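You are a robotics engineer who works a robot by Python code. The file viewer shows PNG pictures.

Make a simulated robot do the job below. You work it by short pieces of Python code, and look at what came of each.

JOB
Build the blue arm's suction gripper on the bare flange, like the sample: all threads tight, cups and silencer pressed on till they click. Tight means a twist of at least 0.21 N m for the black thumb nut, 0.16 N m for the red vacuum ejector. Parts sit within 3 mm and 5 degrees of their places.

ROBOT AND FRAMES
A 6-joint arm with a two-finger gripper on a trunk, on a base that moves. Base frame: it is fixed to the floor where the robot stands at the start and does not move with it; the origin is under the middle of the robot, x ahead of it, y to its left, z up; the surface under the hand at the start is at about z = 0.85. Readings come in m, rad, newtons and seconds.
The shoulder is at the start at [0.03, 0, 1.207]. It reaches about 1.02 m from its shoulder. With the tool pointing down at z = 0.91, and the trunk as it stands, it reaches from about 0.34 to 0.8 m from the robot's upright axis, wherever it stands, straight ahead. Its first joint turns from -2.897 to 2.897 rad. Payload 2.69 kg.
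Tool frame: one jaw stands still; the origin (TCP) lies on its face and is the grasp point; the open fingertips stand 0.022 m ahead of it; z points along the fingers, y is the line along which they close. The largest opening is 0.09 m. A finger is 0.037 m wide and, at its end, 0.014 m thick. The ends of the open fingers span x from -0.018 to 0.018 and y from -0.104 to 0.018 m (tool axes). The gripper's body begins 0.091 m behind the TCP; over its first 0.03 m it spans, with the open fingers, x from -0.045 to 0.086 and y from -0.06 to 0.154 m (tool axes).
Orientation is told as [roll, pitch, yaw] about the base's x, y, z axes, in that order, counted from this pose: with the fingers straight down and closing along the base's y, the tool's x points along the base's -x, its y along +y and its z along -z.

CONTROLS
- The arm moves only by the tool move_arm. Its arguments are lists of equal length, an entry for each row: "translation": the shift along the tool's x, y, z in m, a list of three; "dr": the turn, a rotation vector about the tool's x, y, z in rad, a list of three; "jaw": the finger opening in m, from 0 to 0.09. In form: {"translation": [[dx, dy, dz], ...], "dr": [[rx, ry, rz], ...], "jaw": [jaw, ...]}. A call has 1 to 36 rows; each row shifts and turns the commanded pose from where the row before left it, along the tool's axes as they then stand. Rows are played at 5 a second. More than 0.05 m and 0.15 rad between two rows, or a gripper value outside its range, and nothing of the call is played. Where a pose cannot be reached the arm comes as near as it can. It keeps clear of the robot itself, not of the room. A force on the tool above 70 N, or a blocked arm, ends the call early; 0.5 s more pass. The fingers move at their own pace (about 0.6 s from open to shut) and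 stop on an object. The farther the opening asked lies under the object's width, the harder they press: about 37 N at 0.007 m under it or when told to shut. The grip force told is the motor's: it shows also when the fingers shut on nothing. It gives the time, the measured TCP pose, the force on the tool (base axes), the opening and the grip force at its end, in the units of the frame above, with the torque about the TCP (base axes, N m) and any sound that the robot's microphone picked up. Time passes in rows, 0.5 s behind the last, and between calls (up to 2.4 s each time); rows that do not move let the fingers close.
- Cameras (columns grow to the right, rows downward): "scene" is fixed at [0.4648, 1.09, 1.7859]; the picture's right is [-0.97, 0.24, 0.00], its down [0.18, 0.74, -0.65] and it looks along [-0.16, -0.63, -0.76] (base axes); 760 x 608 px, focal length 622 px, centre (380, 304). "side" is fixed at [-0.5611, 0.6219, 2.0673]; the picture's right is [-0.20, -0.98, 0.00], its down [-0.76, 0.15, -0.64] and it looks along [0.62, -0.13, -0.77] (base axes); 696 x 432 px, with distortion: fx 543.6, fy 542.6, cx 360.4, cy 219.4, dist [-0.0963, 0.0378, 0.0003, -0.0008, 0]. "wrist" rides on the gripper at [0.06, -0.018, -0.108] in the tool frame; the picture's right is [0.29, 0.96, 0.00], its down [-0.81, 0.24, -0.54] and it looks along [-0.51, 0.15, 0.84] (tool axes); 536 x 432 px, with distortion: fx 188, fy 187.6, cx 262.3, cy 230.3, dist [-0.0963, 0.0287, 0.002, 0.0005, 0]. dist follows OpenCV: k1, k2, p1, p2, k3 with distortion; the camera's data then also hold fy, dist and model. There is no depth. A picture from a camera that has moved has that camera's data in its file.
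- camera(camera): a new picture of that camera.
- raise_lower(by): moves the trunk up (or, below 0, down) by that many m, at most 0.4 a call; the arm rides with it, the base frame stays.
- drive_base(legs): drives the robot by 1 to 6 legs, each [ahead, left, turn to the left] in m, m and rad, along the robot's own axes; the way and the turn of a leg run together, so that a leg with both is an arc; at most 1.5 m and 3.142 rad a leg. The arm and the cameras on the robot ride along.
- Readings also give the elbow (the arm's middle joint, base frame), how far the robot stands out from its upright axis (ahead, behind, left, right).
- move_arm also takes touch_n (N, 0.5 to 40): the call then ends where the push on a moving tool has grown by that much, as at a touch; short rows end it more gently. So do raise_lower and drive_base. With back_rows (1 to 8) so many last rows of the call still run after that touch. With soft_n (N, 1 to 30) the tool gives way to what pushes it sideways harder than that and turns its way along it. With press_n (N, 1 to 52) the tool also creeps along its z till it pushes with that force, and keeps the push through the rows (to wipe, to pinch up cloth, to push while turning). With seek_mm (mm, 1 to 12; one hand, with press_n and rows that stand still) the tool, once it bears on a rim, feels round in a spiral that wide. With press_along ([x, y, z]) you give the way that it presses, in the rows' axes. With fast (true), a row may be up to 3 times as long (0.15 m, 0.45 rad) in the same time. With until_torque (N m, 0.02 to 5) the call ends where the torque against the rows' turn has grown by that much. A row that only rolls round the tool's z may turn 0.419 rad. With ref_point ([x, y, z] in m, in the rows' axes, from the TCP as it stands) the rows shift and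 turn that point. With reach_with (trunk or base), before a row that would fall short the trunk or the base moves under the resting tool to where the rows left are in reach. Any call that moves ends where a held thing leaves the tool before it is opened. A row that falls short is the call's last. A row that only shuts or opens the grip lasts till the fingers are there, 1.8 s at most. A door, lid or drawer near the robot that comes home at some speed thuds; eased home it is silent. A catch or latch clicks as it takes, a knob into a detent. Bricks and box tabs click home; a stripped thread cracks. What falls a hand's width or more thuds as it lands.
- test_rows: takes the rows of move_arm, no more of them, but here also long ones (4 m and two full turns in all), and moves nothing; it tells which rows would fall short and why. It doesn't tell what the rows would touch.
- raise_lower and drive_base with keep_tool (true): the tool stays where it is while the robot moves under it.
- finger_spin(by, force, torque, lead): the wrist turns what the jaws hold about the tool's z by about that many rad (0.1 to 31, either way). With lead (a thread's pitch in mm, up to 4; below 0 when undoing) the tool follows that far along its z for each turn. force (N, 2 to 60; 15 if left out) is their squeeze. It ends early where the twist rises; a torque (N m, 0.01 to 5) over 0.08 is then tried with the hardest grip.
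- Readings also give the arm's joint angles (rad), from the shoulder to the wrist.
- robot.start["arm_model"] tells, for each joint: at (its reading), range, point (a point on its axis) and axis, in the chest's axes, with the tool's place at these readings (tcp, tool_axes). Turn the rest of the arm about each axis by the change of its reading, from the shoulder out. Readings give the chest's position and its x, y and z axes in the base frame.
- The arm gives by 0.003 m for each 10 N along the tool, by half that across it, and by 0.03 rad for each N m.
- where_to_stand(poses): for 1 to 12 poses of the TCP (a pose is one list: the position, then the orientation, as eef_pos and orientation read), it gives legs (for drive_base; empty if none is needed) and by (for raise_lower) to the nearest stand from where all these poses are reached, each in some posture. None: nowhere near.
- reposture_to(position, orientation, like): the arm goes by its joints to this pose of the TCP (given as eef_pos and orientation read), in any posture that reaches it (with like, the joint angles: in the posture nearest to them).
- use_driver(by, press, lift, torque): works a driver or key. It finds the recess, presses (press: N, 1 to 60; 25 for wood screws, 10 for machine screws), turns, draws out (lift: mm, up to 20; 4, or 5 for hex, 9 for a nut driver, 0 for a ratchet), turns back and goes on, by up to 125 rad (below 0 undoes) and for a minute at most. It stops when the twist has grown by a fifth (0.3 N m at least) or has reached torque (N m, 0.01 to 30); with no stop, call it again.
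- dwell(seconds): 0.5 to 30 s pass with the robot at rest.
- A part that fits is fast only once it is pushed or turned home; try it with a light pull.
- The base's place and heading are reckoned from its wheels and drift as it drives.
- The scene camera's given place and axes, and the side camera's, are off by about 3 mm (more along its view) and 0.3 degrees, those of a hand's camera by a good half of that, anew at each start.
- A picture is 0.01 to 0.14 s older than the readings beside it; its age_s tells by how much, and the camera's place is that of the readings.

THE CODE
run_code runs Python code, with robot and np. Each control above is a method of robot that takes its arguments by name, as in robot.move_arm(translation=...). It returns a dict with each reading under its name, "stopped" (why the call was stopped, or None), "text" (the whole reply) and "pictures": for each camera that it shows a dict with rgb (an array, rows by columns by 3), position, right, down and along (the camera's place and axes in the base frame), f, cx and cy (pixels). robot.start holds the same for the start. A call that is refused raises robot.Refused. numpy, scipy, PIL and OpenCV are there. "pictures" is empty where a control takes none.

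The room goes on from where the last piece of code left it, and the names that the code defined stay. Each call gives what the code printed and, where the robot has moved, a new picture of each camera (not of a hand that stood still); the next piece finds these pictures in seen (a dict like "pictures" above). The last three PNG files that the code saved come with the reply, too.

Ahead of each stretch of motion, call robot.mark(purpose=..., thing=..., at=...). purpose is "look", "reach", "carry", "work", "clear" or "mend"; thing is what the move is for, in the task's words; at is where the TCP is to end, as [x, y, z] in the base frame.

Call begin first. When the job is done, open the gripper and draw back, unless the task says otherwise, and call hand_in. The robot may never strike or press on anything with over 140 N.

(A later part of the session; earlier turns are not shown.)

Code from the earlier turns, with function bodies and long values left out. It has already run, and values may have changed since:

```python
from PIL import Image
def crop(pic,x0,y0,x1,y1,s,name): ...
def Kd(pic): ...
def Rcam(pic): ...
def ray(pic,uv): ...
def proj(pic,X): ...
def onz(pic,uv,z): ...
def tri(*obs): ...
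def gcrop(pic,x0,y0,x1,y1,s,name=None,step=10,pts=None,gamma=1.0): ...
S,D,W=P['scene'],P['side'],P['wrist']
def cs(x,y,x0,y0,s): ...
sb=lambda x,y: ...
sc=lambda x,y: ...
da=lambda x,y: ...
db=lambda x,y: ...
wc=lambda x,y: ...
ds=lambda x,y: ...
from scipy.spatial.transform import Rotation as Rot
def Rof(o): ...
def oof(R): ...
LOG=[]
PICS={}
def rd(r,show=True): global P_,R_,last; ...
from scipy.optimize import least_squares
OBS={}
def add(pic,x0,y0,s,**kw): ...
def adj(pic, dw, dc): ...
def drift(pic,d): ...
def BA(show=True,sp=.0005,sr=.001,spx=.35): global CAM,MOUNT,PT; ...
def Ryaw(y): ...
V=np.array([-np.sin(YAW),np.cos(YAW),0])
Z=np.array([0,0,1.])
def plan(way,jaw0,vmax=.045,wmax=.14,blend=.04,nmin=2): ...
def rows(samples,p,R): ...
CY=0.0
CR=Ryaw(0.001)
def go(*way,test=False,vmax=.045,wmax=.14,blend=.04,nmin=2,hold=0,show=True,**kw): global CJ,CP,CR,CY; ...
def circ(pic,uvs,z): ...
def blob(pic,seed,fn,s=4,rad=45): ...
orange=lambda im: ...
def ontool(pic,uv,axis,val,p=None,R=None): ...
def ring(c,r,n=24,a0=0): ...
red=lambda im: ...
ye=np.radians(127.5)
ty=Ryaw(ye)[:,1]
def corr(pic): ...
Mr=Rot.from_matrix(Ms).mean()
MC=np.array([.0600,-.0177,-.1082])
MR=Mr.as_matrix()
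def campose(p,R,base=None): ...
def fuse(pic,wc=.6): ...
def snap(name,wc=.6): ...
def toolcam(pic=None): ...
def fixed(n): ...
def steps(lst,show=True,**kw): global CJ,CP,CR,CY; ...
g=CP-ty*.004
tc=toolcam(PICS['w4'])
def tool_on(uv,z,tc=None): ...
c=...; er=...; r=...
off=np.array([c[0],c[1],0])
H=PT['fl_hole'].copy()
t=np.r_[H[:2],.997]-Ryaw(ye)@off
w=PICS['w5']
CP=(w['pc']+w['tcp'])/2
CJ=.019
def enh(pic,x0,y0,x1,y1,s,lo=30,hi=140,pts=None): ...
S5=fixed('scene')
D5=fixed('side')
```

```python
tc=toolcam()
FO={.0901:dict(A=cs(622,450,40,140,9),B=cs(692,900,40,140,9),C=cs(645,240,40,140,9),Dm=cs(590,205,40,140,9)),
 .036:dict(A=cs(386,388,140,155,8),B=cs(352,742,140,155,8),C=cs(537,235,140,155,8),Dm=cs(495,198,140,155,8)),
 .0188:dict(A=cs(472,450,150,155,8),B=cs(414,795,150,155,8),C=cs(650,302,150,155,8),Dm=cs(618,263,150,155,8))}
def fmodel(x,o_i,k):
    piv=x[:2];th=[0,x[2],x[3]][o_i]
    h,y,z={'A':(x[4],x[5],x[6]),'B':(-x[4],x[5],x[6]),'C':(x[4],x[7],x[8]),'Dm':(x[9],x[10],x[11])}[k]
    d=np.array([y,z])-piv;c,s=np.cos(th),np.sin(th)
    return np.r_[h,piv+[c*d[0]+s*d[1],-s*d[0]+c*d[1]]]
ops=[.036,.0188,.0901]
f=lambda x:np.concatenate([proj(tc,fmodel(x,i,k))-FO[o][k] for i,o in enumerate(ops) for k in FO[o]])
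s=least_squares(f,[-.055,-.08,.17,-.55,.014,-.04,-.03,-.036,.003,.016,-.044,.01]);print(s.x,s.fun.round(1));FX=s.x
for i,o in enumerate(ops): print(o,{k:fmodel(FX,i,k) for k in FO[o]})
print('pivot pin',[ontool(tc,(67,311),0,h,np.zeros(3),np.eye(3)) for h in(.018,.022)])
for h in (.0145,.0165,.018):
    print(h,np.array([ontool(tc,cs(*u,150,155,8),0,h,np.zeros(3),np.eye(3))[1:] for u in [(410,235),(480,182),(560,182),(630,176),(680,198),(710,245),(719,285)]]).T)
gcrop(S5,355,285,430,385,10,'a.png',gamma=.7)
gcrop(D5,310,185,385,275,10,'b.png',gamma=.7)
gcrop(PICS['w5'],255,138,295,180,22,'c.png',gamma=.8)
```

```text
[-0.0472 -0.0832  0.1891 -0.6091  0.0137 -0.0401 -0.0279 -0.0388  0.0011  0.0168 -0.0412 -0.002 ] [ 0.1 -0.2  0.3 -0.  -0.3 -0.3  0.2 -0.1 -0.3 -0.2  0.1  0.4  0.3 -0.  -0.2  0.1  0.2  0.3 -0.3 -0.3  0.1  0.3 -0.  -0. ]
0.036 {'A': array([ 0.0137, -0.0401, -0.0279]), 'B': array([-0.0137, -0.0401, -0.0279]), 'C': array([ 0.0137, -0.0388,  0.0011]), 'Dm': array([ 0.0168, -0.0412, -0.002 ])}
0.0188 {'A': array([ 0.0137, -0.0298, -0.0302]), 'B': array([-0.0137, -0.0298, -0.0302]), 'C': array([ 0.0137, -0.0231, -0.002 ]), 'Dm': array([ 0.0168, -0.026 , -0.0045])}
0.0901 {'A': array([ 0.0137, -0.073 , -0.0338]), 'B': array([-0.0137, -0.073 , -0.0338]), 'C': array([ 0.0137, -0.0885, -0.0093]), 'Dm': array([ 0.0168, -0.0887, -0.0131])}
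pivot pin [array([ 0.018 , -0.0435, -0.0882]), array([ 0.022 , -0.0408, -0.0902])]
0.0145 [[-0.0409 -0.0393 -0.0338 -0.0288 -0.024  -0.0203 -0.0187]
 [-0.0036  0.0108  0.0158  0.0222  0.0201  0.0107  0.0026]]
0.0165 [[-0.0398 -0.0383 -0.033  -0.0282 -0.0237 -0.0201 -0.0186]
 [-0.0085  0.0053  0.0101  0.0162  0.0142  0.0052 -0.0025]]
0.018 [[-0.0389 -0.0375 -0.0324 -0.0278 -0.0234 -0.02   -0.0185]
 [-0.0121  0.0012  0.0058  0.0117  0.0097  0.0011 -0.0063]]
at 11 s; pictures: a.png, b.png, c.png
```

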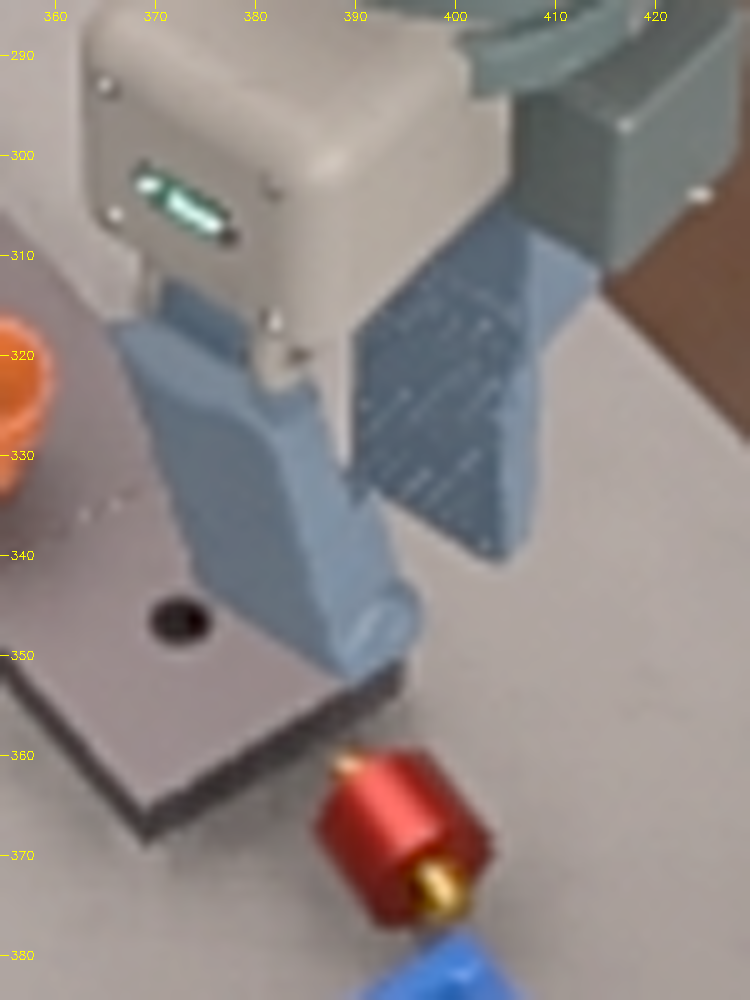

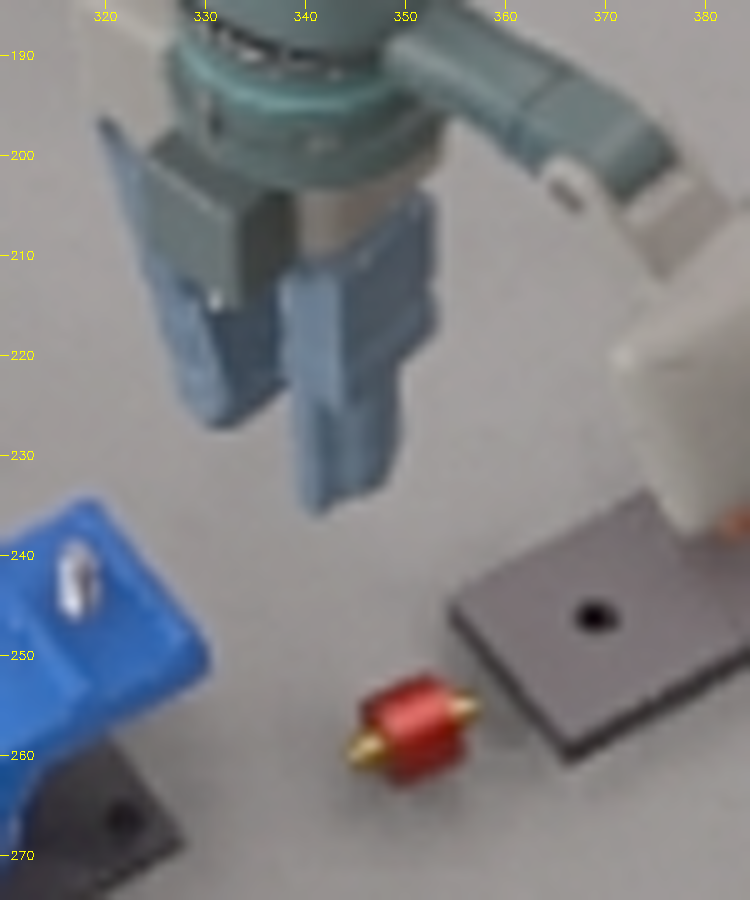

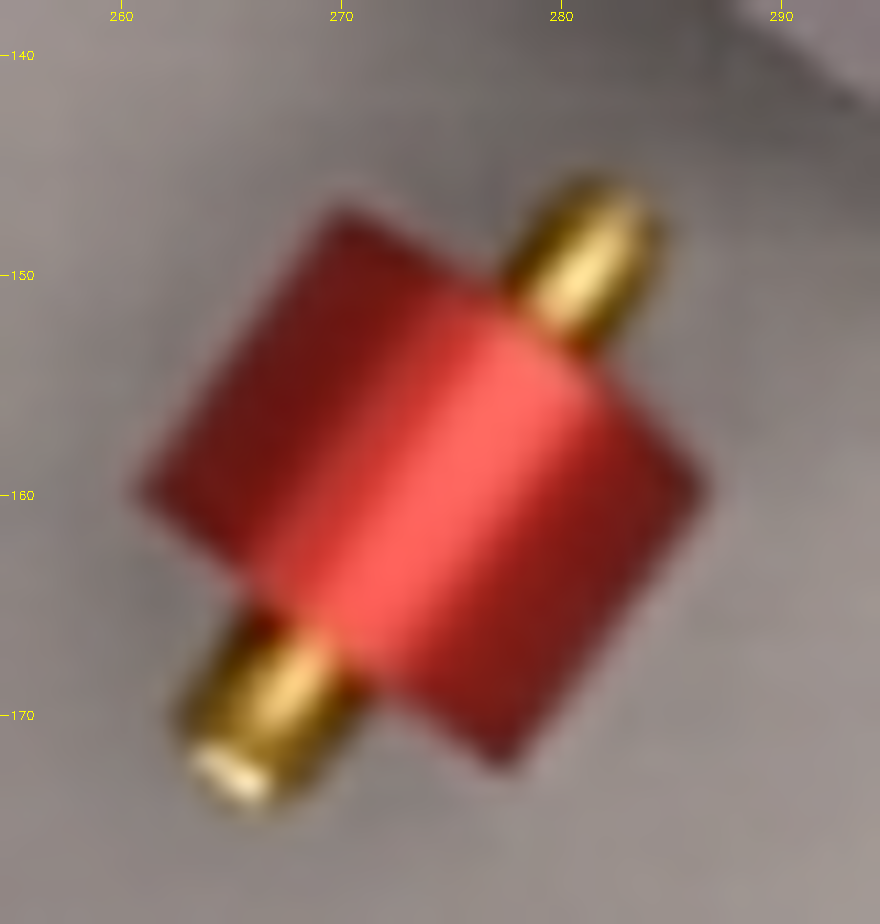

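```python
for k in('ej_tip','ej_top'): OBS[k+'0']=OBS.pop(k)
add('w5',170,60,5,rack_hole=(668,274),rack_c1=(691,457),rack_c2=(493,318))
add('S',355,285,10,rack_hole=(181,621),ej_plus=(445,897),ej_minus=(345,765))
add('D',310,185,10,rack_hole=(596,618),ej_plus=(352,756),ej_minus=(478,704),rack_c2=(449,604),rack_c1=(569,750))
add('w5',255,138,22,ej_plus=(229,776),ej_minus=(632,190))
add('S',335,255,10,rack_c1=(603,955));add('S',285,245,8,rack_c2=(677,965))
w=PICS['w5'];c,r,er=circ(w,[u for u in blob(w,(336,50),lambda im:(im[...,0]-im[...,2])>95)],.8904);print(c,r,er); OBS['cup4']['w5']=tuple(proj(w,c))
BA(sp=.0005)
c5=CAM['w5'];zz=.864
q=lambda x,y:onz(c5,cs(x,y,255,138,22),zz)
cor=np.array([q(338,197),q(714,487),q(505,780),q(127,492)]);print(cor,cor.mean(0))
print('dia',np.linalg.norm(cor[0]-cor[1]),np.linalg.norm(cor[2]-cor[3]),'len',np.linalg.norm(cor[1]-cor[2]),np.linalg.norm(cor[3]-cor[0]))
ax=q(229,776)-q(632,190);print('axis',np.degrees(np.arctan2(ax[1],ax[0])),np.linalg.norm(ax)); ax2=cor[2]+cor[3]-cor[0]-cor[1];print(np.degrees(np.arctan2(ax2[1],ax2[0])))
print('plus dia',np.linalg.norm(q(215,635)-q(350,735)),'minus dia',np.linalg.norm(q(520,240)-q(630,325)))
print('rack v',PT['rack_c1']@V,PT['rack_c2']@V,'ej v',cor.mean(0)@V)
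c2=CAM['w2'];print('flange hole dia',np.linalg.norm(onz(c2,cs(353,552,125,245,8),.9135)-onz(c2,cs(420,563,125,245,8),.9135)))
print('barb dia',np.linalg.norm(onz(CAM['w3'],cs(333,480,190,150,8),.889)-onz(CAM['w3'],cs(436,480,190,150,8),.889)))
```

```text
[0.3375 0.3743 0.8904] 0.015168316784625303 0.0003208865817080667
mount [-0.      0.0017  0.0022 -0.001  -0.0006  0.0025] sd [0.0007 0.0013 0.0018 0.0019 0.0017 0.002 ] drift [-0.0012  0.0023  0.0012] cost 44.33929176744577
fl_hole [0.2807 0.617  0.9129] sd [0.0009 0.001  0.0024] {'S': 0.1, 'D': 0.1, 'w1': 0.1, 'w2': 0.1}
studA_top [0.3024 0.5631 0.937 ] sd [0.0008 0.0009 0.0023] {'S': 0.1, 'D': 0.1, 'w1': 0.2, 'w2': 0.1}
studB_top [0.2585 0.6703 0.9369] sd [0.001  0.001  0.0023] {'S': 0.0, 'D': 0.1, 'w1': 0.1, 'w2': 0.1}
bar2_hole [0.2483 0.7955 0.8609] sd [0.0013 0.0013 0.0025] {'S': 0.3, 'D': 0.2, 'w1': 0.3}
bar2_n1 [0.2055 0.7786 0.8918] sd [0.0012 0.0012 0.0024] {'S': 0.4, 'D': 0.4, 'w1': 0.2, 'w2': 0.0}
bar2_n2 [0.2909 0.8124 0.8915] sd [0.0013 0.0013 0.0025] {'S': 0.2, 'D': 0.2, 'w1': 0.3}
sil_top [0.0804 0.8413 0.874 ] sd [0.0015 0.0015 0.0027] {'S': 0.0, 'D': 0.0}
bar1_hole [0.4382 0.0534 0.8602] sd [0.0011 0.001  0.0029] {'S': 0.1, 'D': 0.1, 'w0': 0.1, 'w1': 0.1}
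bar1_n1 [0.3953 0.0359 0.8886] sd [0.001  0.001  0.0029] {'S': 0.4, 'D': 0.4, 'w0': 0.1, 'w1': 0.2}
bar1_n2 [0.4805 0.0701 0.8881] sd [0.0011 0.001  0.0028] {'S': 0.3, 'D': 0.2, 'w0': 0.4, 'w1': 0.5}
nut1 [0.6538 0.1657 0.8686] sd [0.0013 0.0013 0.0029] {'S': 0.1, 'D': 0.1, 'w1': 0.2}
nut2 [0.6243 0.2802 0.8684] sd [0.0011 0.0011 0.0027] {'S': 0.0, 'D': 0.1, 'w0': 0.1, 'w1': 0.1}
cup1 [0.4011 0.1902 0.8895] sd [0.0008 0.0007 0.0026] {'S': 0.2, 'D': 0.3, 'w0': 0.1, 'w1': 0.2}
cup2 [0.3762 0.2339 0.8898] sd [0.0007 0.0007 0.0026] {'S': 0.0, 'D': 0.1, 'w0': 0.1, 'w1': 0.1}
cup3 [0.3571 0.32   0.8895] sd [0.0006 0.0006 0.0025] {'S': 0.0, 'D': 0.3, 'w0': 0.3, 'w1': 0.3, 'w2': 0.1}
cup4 [0.3352 0.3759 0.8894] sd [0.0006 0.0005 0.0024] {'S': 0.2, 'D': 0.3, 'w0': 0.4, 'w1': 0.0, 'w2': 0.1, 'w3': 0.1, 'w5': 0.4}
tablecorner [ 0.3807 -0.0754  0.8487] sd [0.0013 0.0013 0.0032] {'S': 0.5, 'D': 0.7, 'w0': 0.3, 'w1': 0.3}
ej_tip0 [0.3062 0.4217 0.8934] sd [0.0006 0.0006 0.0024] {'S': 0.2, 'D': 0.2, 'w0': 0.3, 'w1': 0.2, 'w2': 0.0, 'w3': 0.2}
ej_top0 [0.306  0.4221 0.883 ] sd [0.0006 0.0007 0.0025] {'w2': 0.0, 'S': 0.5, 'D': 0.5, 'w3': 0.2}
rack_hole [0.3061 0.4216 0.8642] sd [0.0007 0.0007 0.0027] {'w5': 0.2, 'S': 0.1, 'D': 0.2}
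rack_c1 [0.2668 0.4372 0.8613] sd [0.0007 0.0007 0.0026] {'w5': 0.3, 'D': 0.4, 'S': 0.5}
rack_c2 [0.3214 0.4596 0.8619] sd [0.0007 0.0007 0.0027] {'w5': 0.1, 'D': 0.3, 'S': 0.1}
ej_plus [0.2757 0.4961 0.8669] sd [0.0008 0.0008 0.0028] {'S': 0.8, 'D': 1.0, 'w5': 0.5}
ej_minus [0.288  0.459  0.8609] sd [0.0008 0.0008 0.0028] {'S': 2.1, 'D': 0.4, 'w5': 0.8}
[[0.2988 0.4729 0.864 ]
 [0.2731 0.4643 0.864 ]
 [0.2658 0.4836 0.864 ]
 [0.2926 0.492  0.864 ]] [0.2825 0.4782 0.864 ]
dia 0.02710454296198365 0.028030370817152733 len 0.020643461866640036 0.020105045353111778
axis 110.38919437131867 0.04005938377215002
109.34857897350605
plus dia 0.00996182782054626 minus dia 0.007884067201609248
rack v 0.305446114249786 0.30574596085349554 ej v 0.3375211539793011
flange hole dia 0.011121729610067212
barb dia 0.008294246180768648
at 11 s; pictures: none, as the robot has not moved
```

```python
def plan2(way,vmax=.045,wmax=.14,blend=.04,nmin=2):
    Rs=[Rot.from_matrix(w[1]) for w in way]
    def lerp(a,b,t): return (a[0]*(1-t)+b[0]*t, a[1]*Rot.from_rotvec((a[1].inv()*b[1]).as_rotvec()*t), a[2]*(1-t)+b[2]*t)
    Q=[(np.array(w[0],float),r,w[2]) for w,r in zip(way,Rs)]
    pts=[Q[0]]
    for i in range(1,len(Q)-1):
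        a,b,c=Q[i-1:i+2]
        A=lerp(b,a,min(.5,blend/max(np.linalg.norm(b[0]-a[0]),1e-6)));C=lerp(b,c,min(.5,blend/max(np.linalg.norm(b[0]-c[0]),1e-6)))
        pts+=[lerp(lerp(A,b,t),lerp(b,C,t),t) for t in np.linspace(0,1,15)]
    pts.append(Q[-1])
    c=[max(np.linalg.norm(b[0]-a[0])/vmax,(a[1].inv()*b[1]).magnitude()/wmax)+1e-9 for a,b in zip(pts,pts[1:])]
    s=np.r_[0,np.cumsum(c)]
    for n in range(nmin,200):
        k=np.arange(n); wgt=np.minimum(1,np.minimum((k+1)/2.5,(n-k)/3.5))
        if wgt.sum()>=s[-1]: break
    out=[]
    for x in np.cumsum(wgt)/wgt.sum()*s[-1]:
        i=min(np.searchsorted(s,x)-1,len(c)-1);q=lerp(pts[i],pts[i+1],min(1,(x-s[i])/c[i]));out.append((q[0],q[1].as_matrix(),q[2]))
    return out
def rows2(sm,p,R):
    T=[];Dr=[];J=[]
    for q,Rn,j in sm:
        T.append((R.T@(q-p)).tolist());Dr.append(Rot.from_matrix(R.T@Rn).as_rotvec().round(7).tolist());J.append(float(np.clip(j,0,.09)));p=q;R=Rn
    return dict(translation=T,dr=Dr,jaw=J)
def run(sm,show=True,**kw):
    global CP,CR,CJ
    r=rd(robot.move_arm(**rows2(sm,CP,CR),**kw),show)
    CP=np.array(sm[-1][0],float);CR=sm[-1][1];CJ=sm[-1][2]
    print('cmd',CP,'meas-cmd',P_-CP,'rot',Rot.from_matrix(R_@CR.T).as_rotvec(),'F tool',CR.T@r['wrist_force'])
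    return r
def go(*way,vmax=.045,wmax=.14,blend=.04,nmin=2,hold=0,pre=(),show=True,**kw):
    s0=pre[-1] if len(pre) else (CP,CR,CJ)
    sm=list(pre)+plan2([s0]+list(way),vmax,wmax,blend,nmin)
    return run(sm+[sm[-1]]*hold,show,**kw)
def Rx(a): return Rot.from_rotvec([np.radians(a),0,0]).as_matrix()
def Ry(a): return Rot.from_rotvec([0,np.radians(a),0]).as_matrix()
def Rd(a): return Ryaw(np.radians(a))
def rd(r,show=True):
    global last,P_,R_
    last=r; P_=np.array(r['eef_pos']); R_=Rof(r['orientation']); LOG.append({k:v for k,v in r.items() if k!='pictures'})
    if show:
        skip=('elbow','trunk travel','stands out','chest axes','robot x')
        print(' | '.join(l for l in r['text'].split('\n') if not l.startswith(skip)))
    return r
E=np.array([.2825,.4782,.850]); Rg=Rd(110)@Rx(-7); ey=Rd(110)[:,1]; ex=Rd(110)[:,0]
tip=E+ey*(.0156+.003)+ex*.0085
Pg=tip-Rg@[0,.0005,.022]
H=PT['fl_hole'].copy()
for az in (0,15,22):
    Rh=Rd(180+az)@Ry(90); print(Rh[:,0],Rh[:,2])
    Ph=H+Z*.05-Rh@[0,-.013,.006]
    sm=[(Pg,Rg,.035)]+plan2([(Pg,Rg,.02),(Pg+Z*.05,Rg,.02),(Pg+Z*.16,Rd(125)@Ry(25),.02),(Ph+Z*.06,Rh,.02),(Ph,Rh,.02)])
    print(len(sm),robot.test_rows(**rows2(sm,CP,CR))['text'])
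```

```text
[ 0. -0.  1.] [ 1. -0. -0.]
19 every row is in reach
[0. 0. 1.] [ 0.9659  0.2588 -0.    ]
21 every row is in reach
[0. 0. 1.] [ 0.9272  0.3746 -0.    ]
21 every row is in reach
at 11 s; pictures: scene, wrist, side
```

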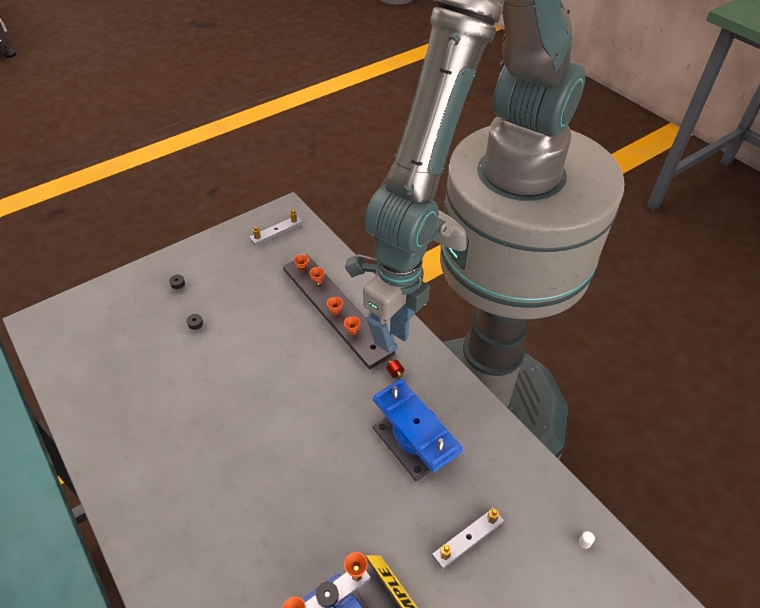

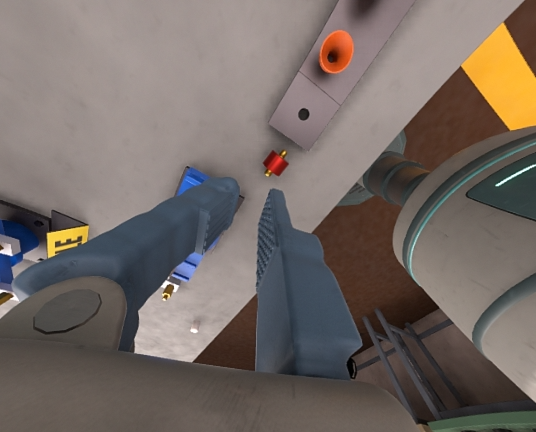

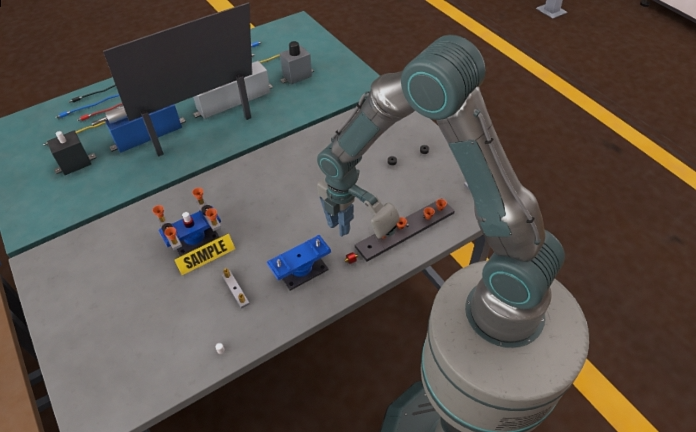

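```python
robot.mark(purpose='mend',thing='red vacuum ejector',at=Pg.tolist())
go((Pg+Z*.06,Rg,.035),(Pg+Z*.03,Rg,.035),vmax=.035)
w=snap('w6');cw=corr(w)
a=-ex; pts=np.array([E+Z*.0135+a*s+ey*t for s in(-.01,.01) for t in(-.0135,.0135)]+[PT['rack_hole'],PT['rack_c1'],PT['rack_c2'],PT['studA_top']])
gcrop(cw,190,90,310,250,6,'a.png',pts=proj(cw,pts),gamma=.8)
```

```text
time: 12.8 | eef_pos: [0.2711, 0.4648, 0.9014] | orientation: [0.124, 0.009, 1.918] | wrist_force: [0.0, -0.5, 0.6] | wrist_torque: [-0.02, 0.01, 0.0] | opening: 0.0349 | grasp_force: 0.1 | joint angles: [-0.675, 0.717, 0.0, 2.128, 0.084, 0.415, -1.319] | joints allow a turn about the tool's z of: [4.363, -1.571] | chest position: [-0.0768, 0.1982, 1.2066]
cmd [0.2709 0.4649 0.9018] meas-cmd [ 0.0002 -0.0001 -0.0004] rot [-0.0091 -0.0014 -0.0019] F tool [ 0.4698  0.2429 -0.5747]
cam-cmd [ 0.0006 -0.0006 -0.0001]
at 13 s; pictures: scene, wrist, side, a.png
```

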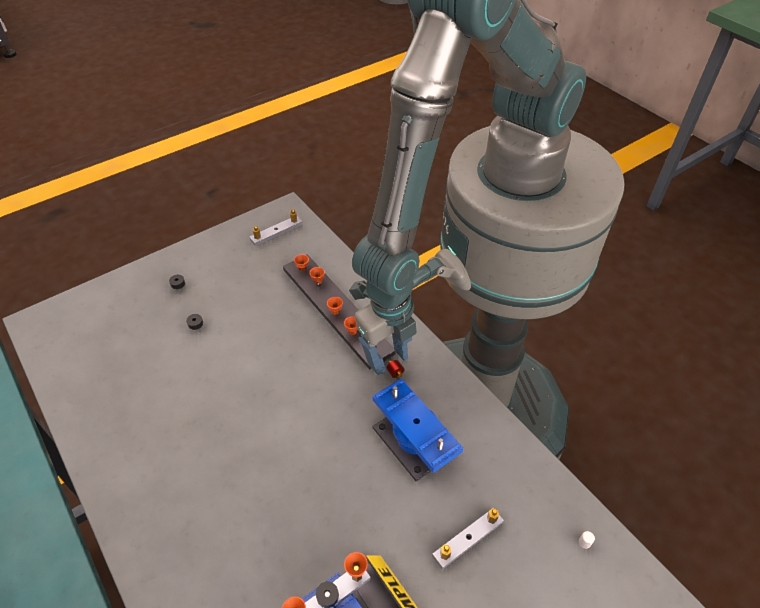

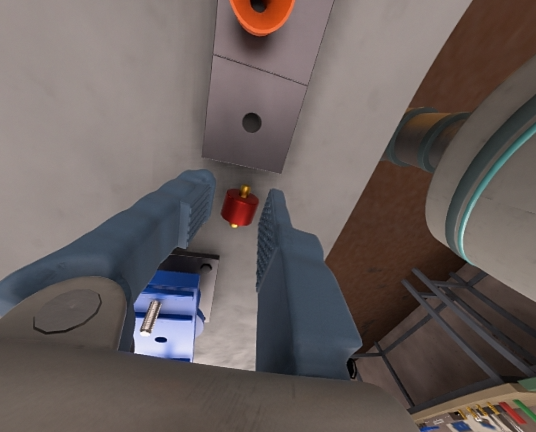

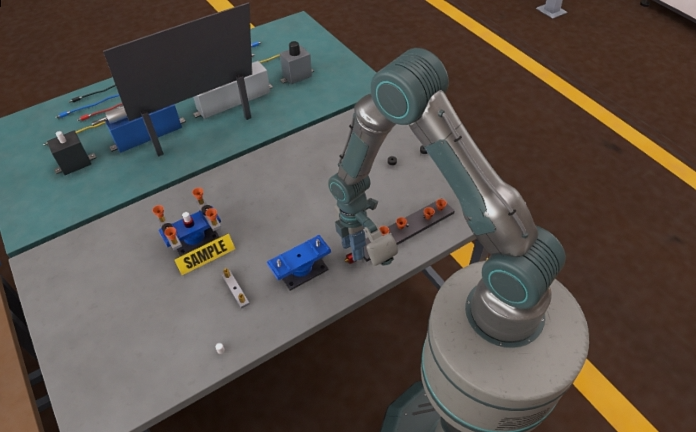

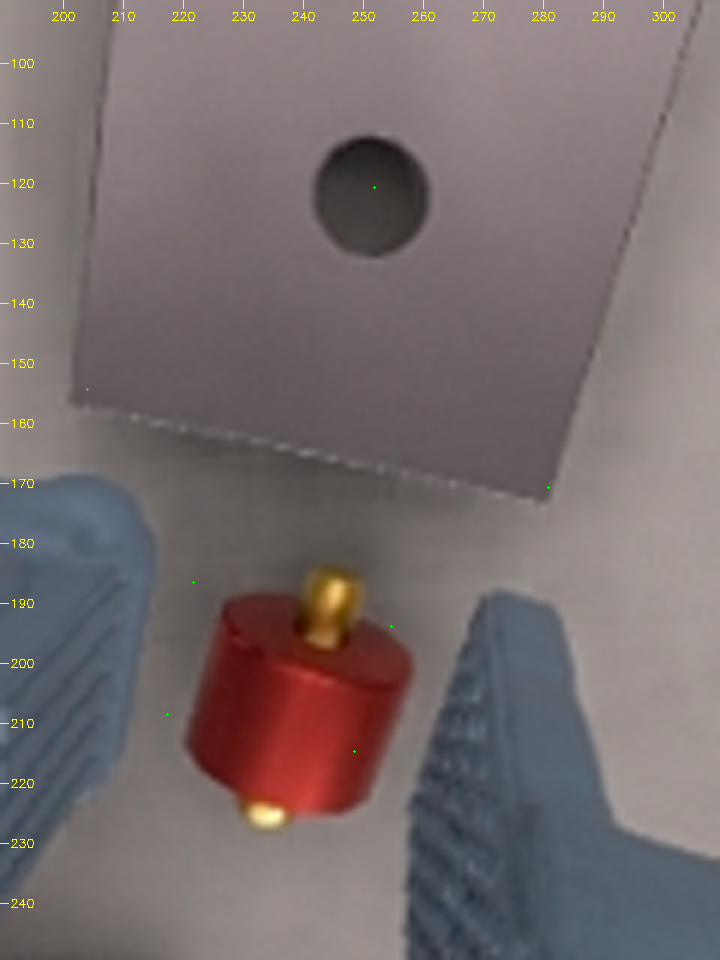

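```python
def errs(w):
    p,R=w['cmd'];Rc=w['raw'][1].T@MR
    return np.array([np.r_[w['tcp']-p,Rot.from_matrix(w['R']@R.T).as_rotvec()],np.r_[w['raw'][0]-Rc@MC-p,Rot.from_matrix(Rc@R.T).as_rotvec()]])
for k in('w1','w2','w3','w4','w5','w6'): print(k,errs(PICS[k])*1000)
def rebase(w,gp=1.,gr=1.):
    global CP,CR
    e=errs(w).mean(0);CP=CP+gp*e[:3];CR=Rot.from_rotvec(gr*e[3:]).as_matrix()@CR;w['cmd']=(CP.copy(),CR.copy());fuse(w);print('rebased',e*1000)
w=PICS['w6'];rebase(w,.8,.85);cw=corr(w)
S6=fixed('scene');D6=fixed('side')
q=lambda x,y:onz(cw,cs(x,y,190,90,6),.8635)
cor=np.array([q(223,607),q(414,660),q(373,790),q(186,742)]);print(cor,cor.mean(0))
gcrop(cw,125,90,310,360,4,'a.png',pts=proj(cw,np.r_[pts,[PT['fl_hole']]]),gamma=.8)
Image.fromarray(np.c_['1',gcrop(S5,378,350,412,385,15),gcrop(S6,378,350,412,385,15)] if False else np.hstack([gcrop(S5,378,350,412,385,15),gcrop(S6,378,350,412,385,15)])).save('b.png')
gcrop(cw,212,178,266,232,18,'c.png',gamma=.6)
```

```text
w1 [[-1.1    -0.3     0.8    -0.0015  1.      1.    ]
 [ 0.4036  0.0809 -0.667  -0.5158  2.6372 -0.3886]]
w2 [[-0.7253 -0.7494  0.2    -2.426   3.3338  0.2292]
 [ 0.1441 -0.4935 -0.2963 -0.616   3.4284 -0.565 ]]
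w3 [[-2.5063  0.8402 -0.4     1.2189 -1.5857  1.7052]
 [-1.0878 -0.626   1.3648  3.2901 -1.1262  0.9536]]
w4 [[-1.1798 -0.6949  0.2    -1.8283  2.3785  1.7052]
 [ 0.0632 -0.8652  1.2088 -1.0059  0.9057 -0.2444]]
w5 [[ 0.4079  1.9598 -0.7631 -5.7931 -0.6629 -0.3023]
 [-0.2815 -1.9304  0.7141 -0.2019 -2.2858  1.8704]]
w6 [[ 0.1853 -0.1378 -0.3751 -9.0833 -1.353  -1.8704]
 [ 0.6517 -0.7964 -0.1781 -5.7849 -0.0566 -1.7821]]
rebased [ 0.4185 -0.4671 -0.2766 -7.4341 -0.7048 -1.8262]
[[0.2938 0.4738 0.8635]
 [0.268  0.4661 0.8635]
 [0.2607 0.4865 0.8635]
 [0.2877 0.4941 0.8635]] [0.2776 0.4801 0.8635]
at 13 s; pictures: a.png, b.png, c.png
```

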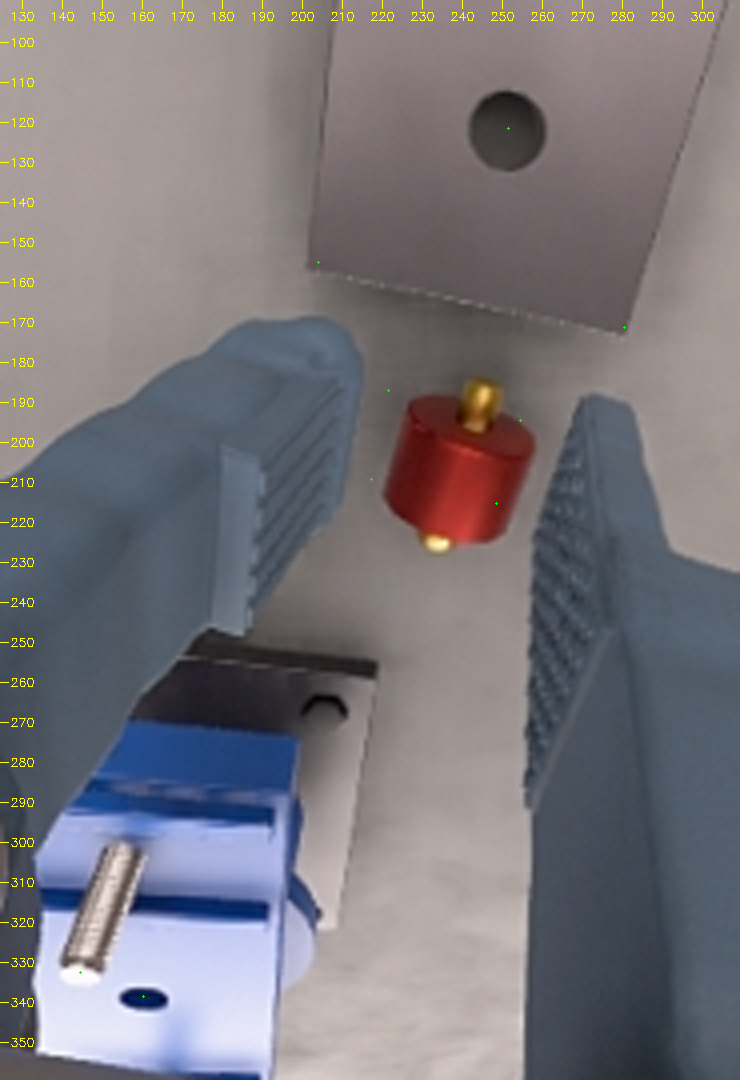

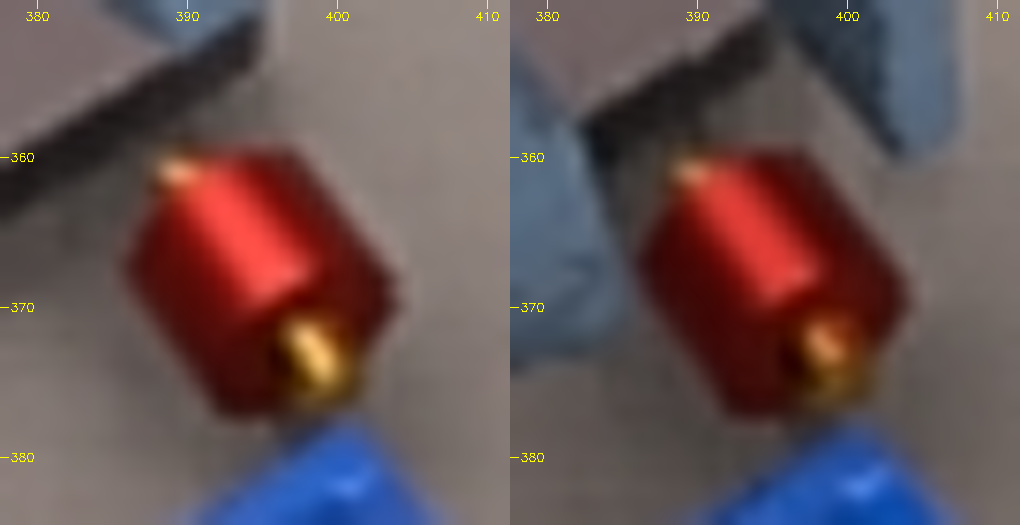

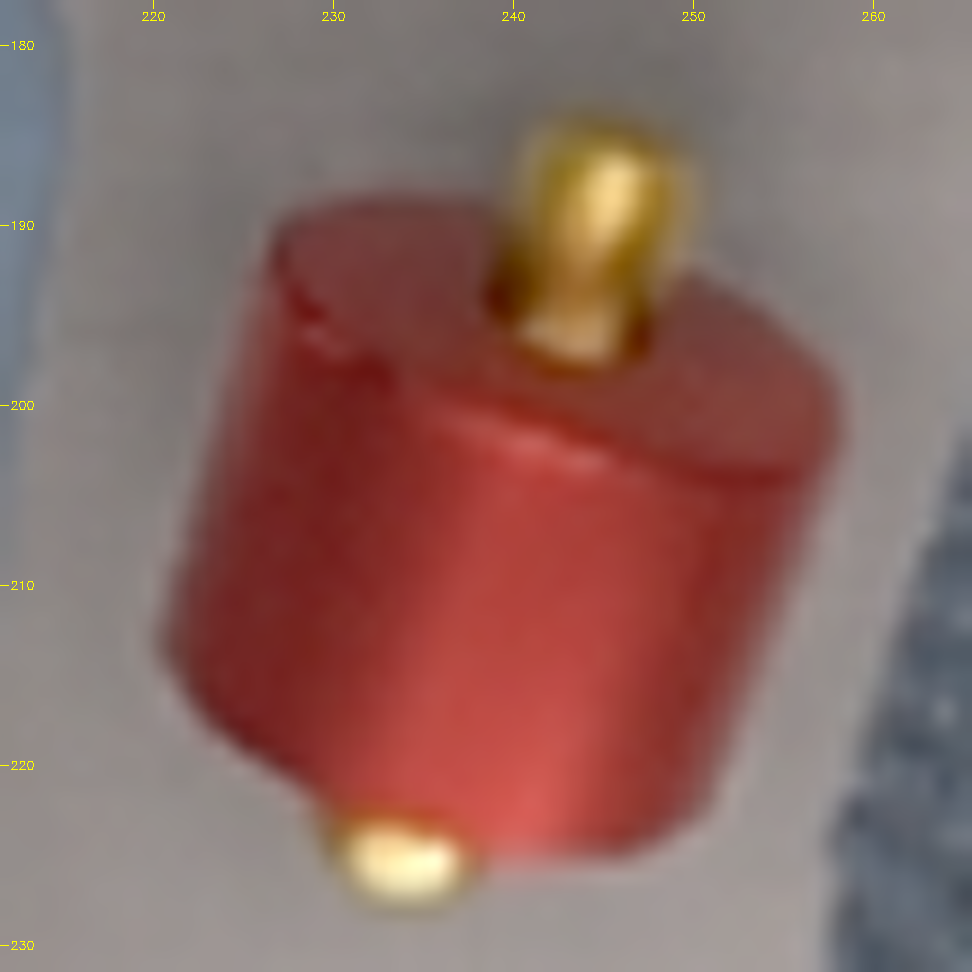

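```python
OBS.pop('ej_plus');OBS.pop('ej_minus');OBS.pop('rack_c1');OBS.pop('rack_c2')
add('w6',125,90,4,rack_hole=(507,131),studA_top=(80,974),fl_hole=(143,998))
Ec=cor.mean(0)
print(tri((cw,proj(cw,Ec)),(S6,cs(774-510,285,378,350,15))), onz(S6,cs(774-510,285,378,350,15),.8635))
ax2=cor[2]+cor[3]-cor[0]-cor[1];print(np.degrees(np.arctan2(ax2[1],ax2[0])))
q=lambda x,y:onz(cw,cs(x,y,212,178,18),.8635)
for a,b in [((270,250),(158,630)),((843,420),(715,790)),((612,135),(400,870))]:
    d=q(*b)-q(*a);print(np.degrees(np.arctan2(d[1],d[0])))
```

```text
(array([0.2781, 0.4796, 0.8648]), [0.0002, 0.0002]) [0.278  0.4788 0.8635]
108.15575009589269
105.7073537338097
108.09926930898244
108.42253435279271
at 13 s; pictures: none, as the robot has not moved
```

```python
E=np.array([.2779,.4797,.850]); Rg=Rd(108)@Rx(-7); ey=Rd(108)[:,1]; ex=Rd(108)[:,0]
tip=E+ey*(.0156+.0025)+ex*.009
Pg=tip-Rg@[0,.0005,.022]
robot.mark(purpose='mend',thing='red vacuum ejector',at=Pg.tolist())
sm=[(Pg+Z*h,Rg,.035) for h in [.028,.023,.018,.013,.009,.006,.0045,.003,.002,.001,0,-.001,-.002,-.003,-.004,-.005,-.006]]
r=run(sm,touch_n=2.5)
w=snap('w7');print(errs(w)*1000)
gcrop(w,190,150,300,260,8,'a.png',gamma=.7)
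gcrop(fixed('scene'),355,315,430,400,10,'b.png',gamma=.7)
```

```text
time: 15.7 | eef_pos: [0.266, 0.4669, 0.8729] | orientation: [0.119, -0.001, 1.89] | wrist_force: [0.4, -0.7, 0.0] | wrist_torque: [0.0, -0.03, -0.05] | opening: 0.0349 | grasp_force: 0.3 | joint angles: [-0.684, 0.784, 0.0, 2.126, 0.124, 0.344, -1.325] | joints allow a turn about the tool's z of: [4.363, -1.571] | chest position: [-0.0768, 0.1981, 1.2066] | stopped in row 12: the force on the tool changed by as much as was asked; the commanded pose now lies on the row's line, as far along as the tool got
cmd [0.2665 0.4665 0.8658] meas-cmd [-0.0005  0.0004  0.0071] rot [ 0.0019 -0.0027  0.005 ] F tool [ 0.7893 -0.1629 -0.02  ]
cam-cmd [-0.0003 -0.0005  0.0063]
[[-0.4889  0.3708  7.1249  1.9384 -2.7039  5.0428]
 [-0.4048 -0.7669  6.2117  0.6403 -2.2399  7.6266]]
at 16 s; pictures: scene, wrist, side, a.png, b.png
```

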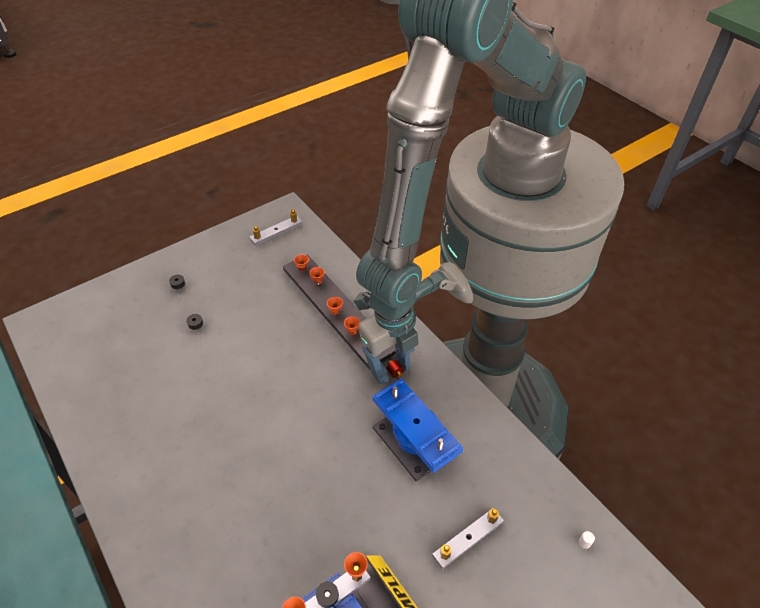

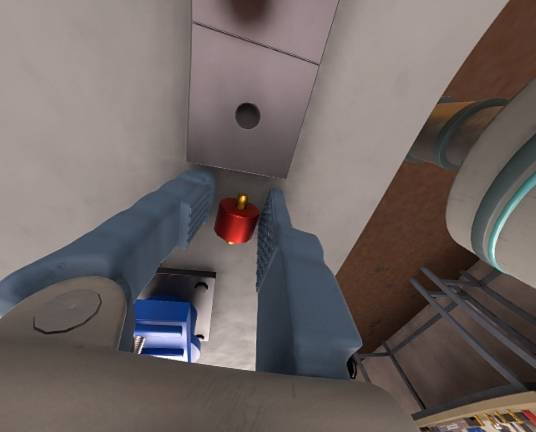

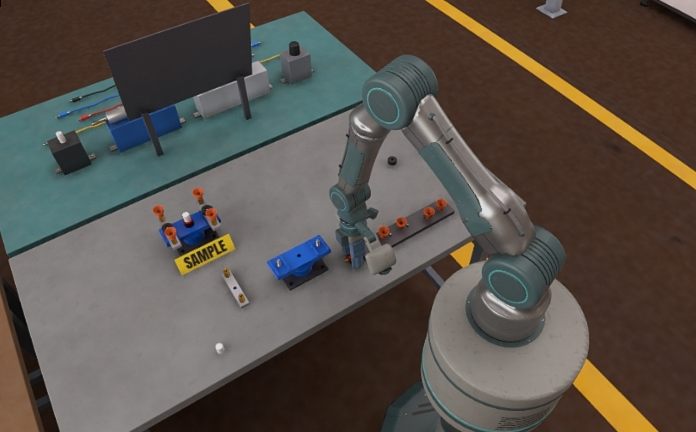

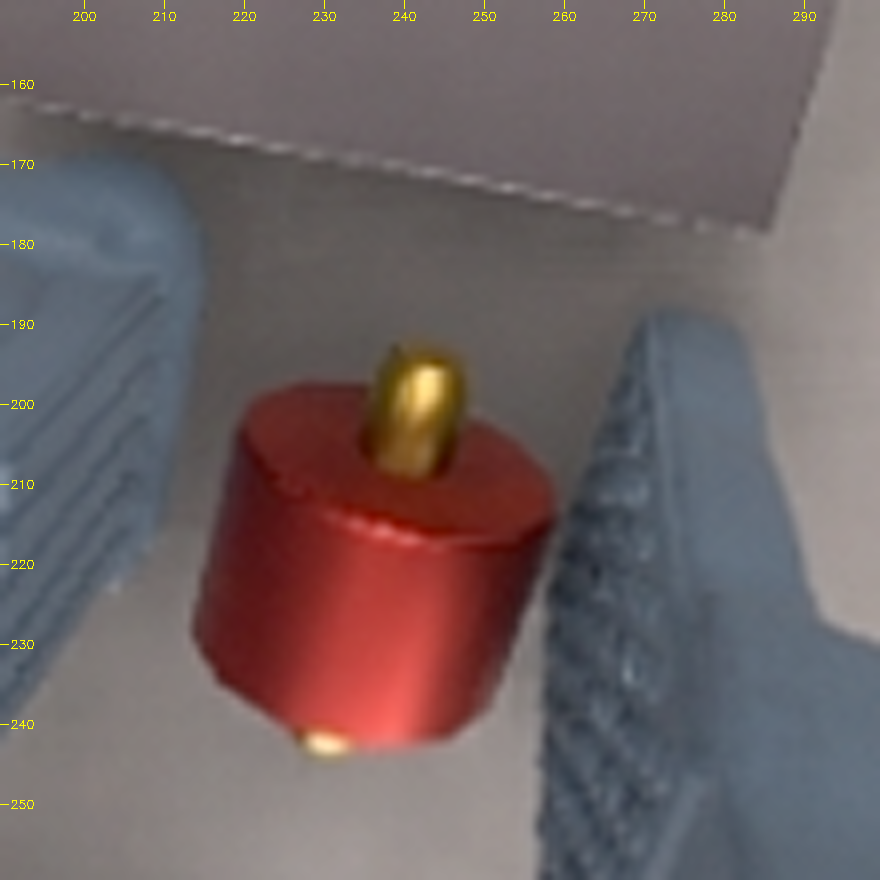

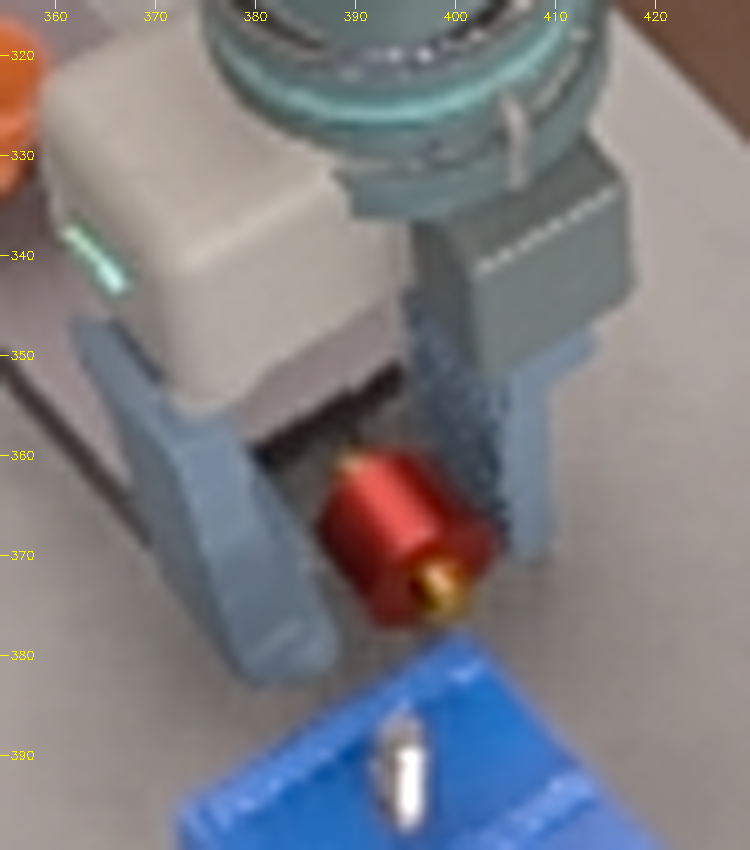

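```python
CP[2]=.8724; w=PICS['w7'];w['cmd']=(CP.copy(),CR.copy());rebase(w,.4,.5)
S7=fixed('scene')
for n,u,h in [('fix_in',(512,558),.0145),('fix_out',(550,550),.0145),('mov_in',(337,650),.018),('mov_in2',(322,675),.018),('mov_out',(252,684),.018),('mov_out2',(232,665),.018)]:
    t=ontool(S7,cs(*u,355,315,10),0,-h);print(n,t,(CP+CR@t)[2])
cw=corr(w);q=lambda x,y:onz(cw,cs(x,y,190,150,8),.8635)
c=np.array([q(240,425),q(556,510),q(492,705),q(192,632)]);print((c-CP)@CR)
```

```text
rebased [-0.4469 -0.198   0.0434  1.2894 -2.4719  6.3347]
fix_in [-0.0145  0.0015  0.0216] 0.8511418416366738
fix_out [-0.0145  0.0095  0.0266] 0.8471904556702495
mov_in [-0.018  -0.0375  0.0106] 0.8573734823629088
mov_in2 [-0.018  -0.0413  0.0157] 0.8518242167761567
mov_out [-0.018  -0.0549  0.0051] 0.860776933148015
mov_out2 [-0.018  -0.0579 -0.0047] 0.8701334822314409
[[ 0.0014 -0.0293  0.0054]
 [-0.0005 -0.0019  0.0088]
 [-0.022  -0.0019  0.0088]
 [-0.0197 -0.0299  0.0054]]
at 16 s; pictures: none, as the robot has not moved
```

```python
g=CP-ey*.0028+Z*.0003
robot.mark(purpose='mend',thing='red vacuum ejector',at=(g+Z*.03).tolist())
run([(g,Rg,.031),(g,Rg,.022),(g,Rg,.022)])
w=snap('w8a')
if last['opening']>.0245:
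    run([(g+Z*h,Rg,.022) for h in(.004,.012,.022,.03)])
w=snap('w8');print(errs(w)*1000)
Image.fromarray(np.hstack([gcrop(PICS[k],200,170,280,260,7,gamma=.7) for k in('w8a','w8')])).save('a.png')
gcrop(fixed('scene'),355,305,430,390,10,'b.png',gamma=.7)
```

```text
time: 16.6 | eef_pos: [0.2688, 0.4666, 0.8726] | orientation: [0.119, 0.0, 1.882] | wrist_force: [0.0, 0.8, 0.6] | mean force: [0.34, -0.32, 0.31] | wrist_torque: [-0.03, 0.02, -0.03] | opening: 0.0264 | grasp_force: 21.5 | joint angles: [-0.681, 0.785, 0.0, 2.117, 0.122, 0.353, -1.318] | joints allow a turn about the tool's z of: [4.363, -1.571] | chest position: [-0.0768, 0.1982, 1.2066]
cmd [0.269  0.4673 0.8727] meas-cmd [-0.0002 -0.0007 -0.0001] rot [ 0.001 -0.003 -0.003] F tool [-0.7608 -0.1722 -0.6257]
cam-cmd [-0.0006 -0.0007  0.0003]
time: 17.8 | eef_pos: [0.2688, 0.4672, 0.9038] | orientation: [0.121, 0.0, 1.882] | wrist_force: [-0.3, -0.1, 0.3] | wrist_torque: [-0.01, 0.04, -0.02] | opening: 0.0264 | grasp_force: 21.6 | joint angles: [-0.679, 0.712, 0.0, 2.131, 0.106, 0.412, -1.3] | joints allow a turn about the tool's z of: [4.189, -1.571] | chest position: [-0.077, 0.1981, 1.2066]
cmd [0.269  0.4673 0.9027] meas-cmd [-0.0002 -0.0001  0.0011] rot [ 0.0004 -0.0011 -0.003 ] F tool [ 0.0024  0.3504 -0.2592]
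cam-cmd [0.0005 0.0002 0.0016]
[[-0.1731 -0.1152  1.0826  0.3608 -1.1162 -2.9556]
 [ 0.6884  0.1255  1.5237 -1.6651 -0.9101 -3.2774]]
at 18 s; pictures: scene, wrist, side, a.png, b.png
```

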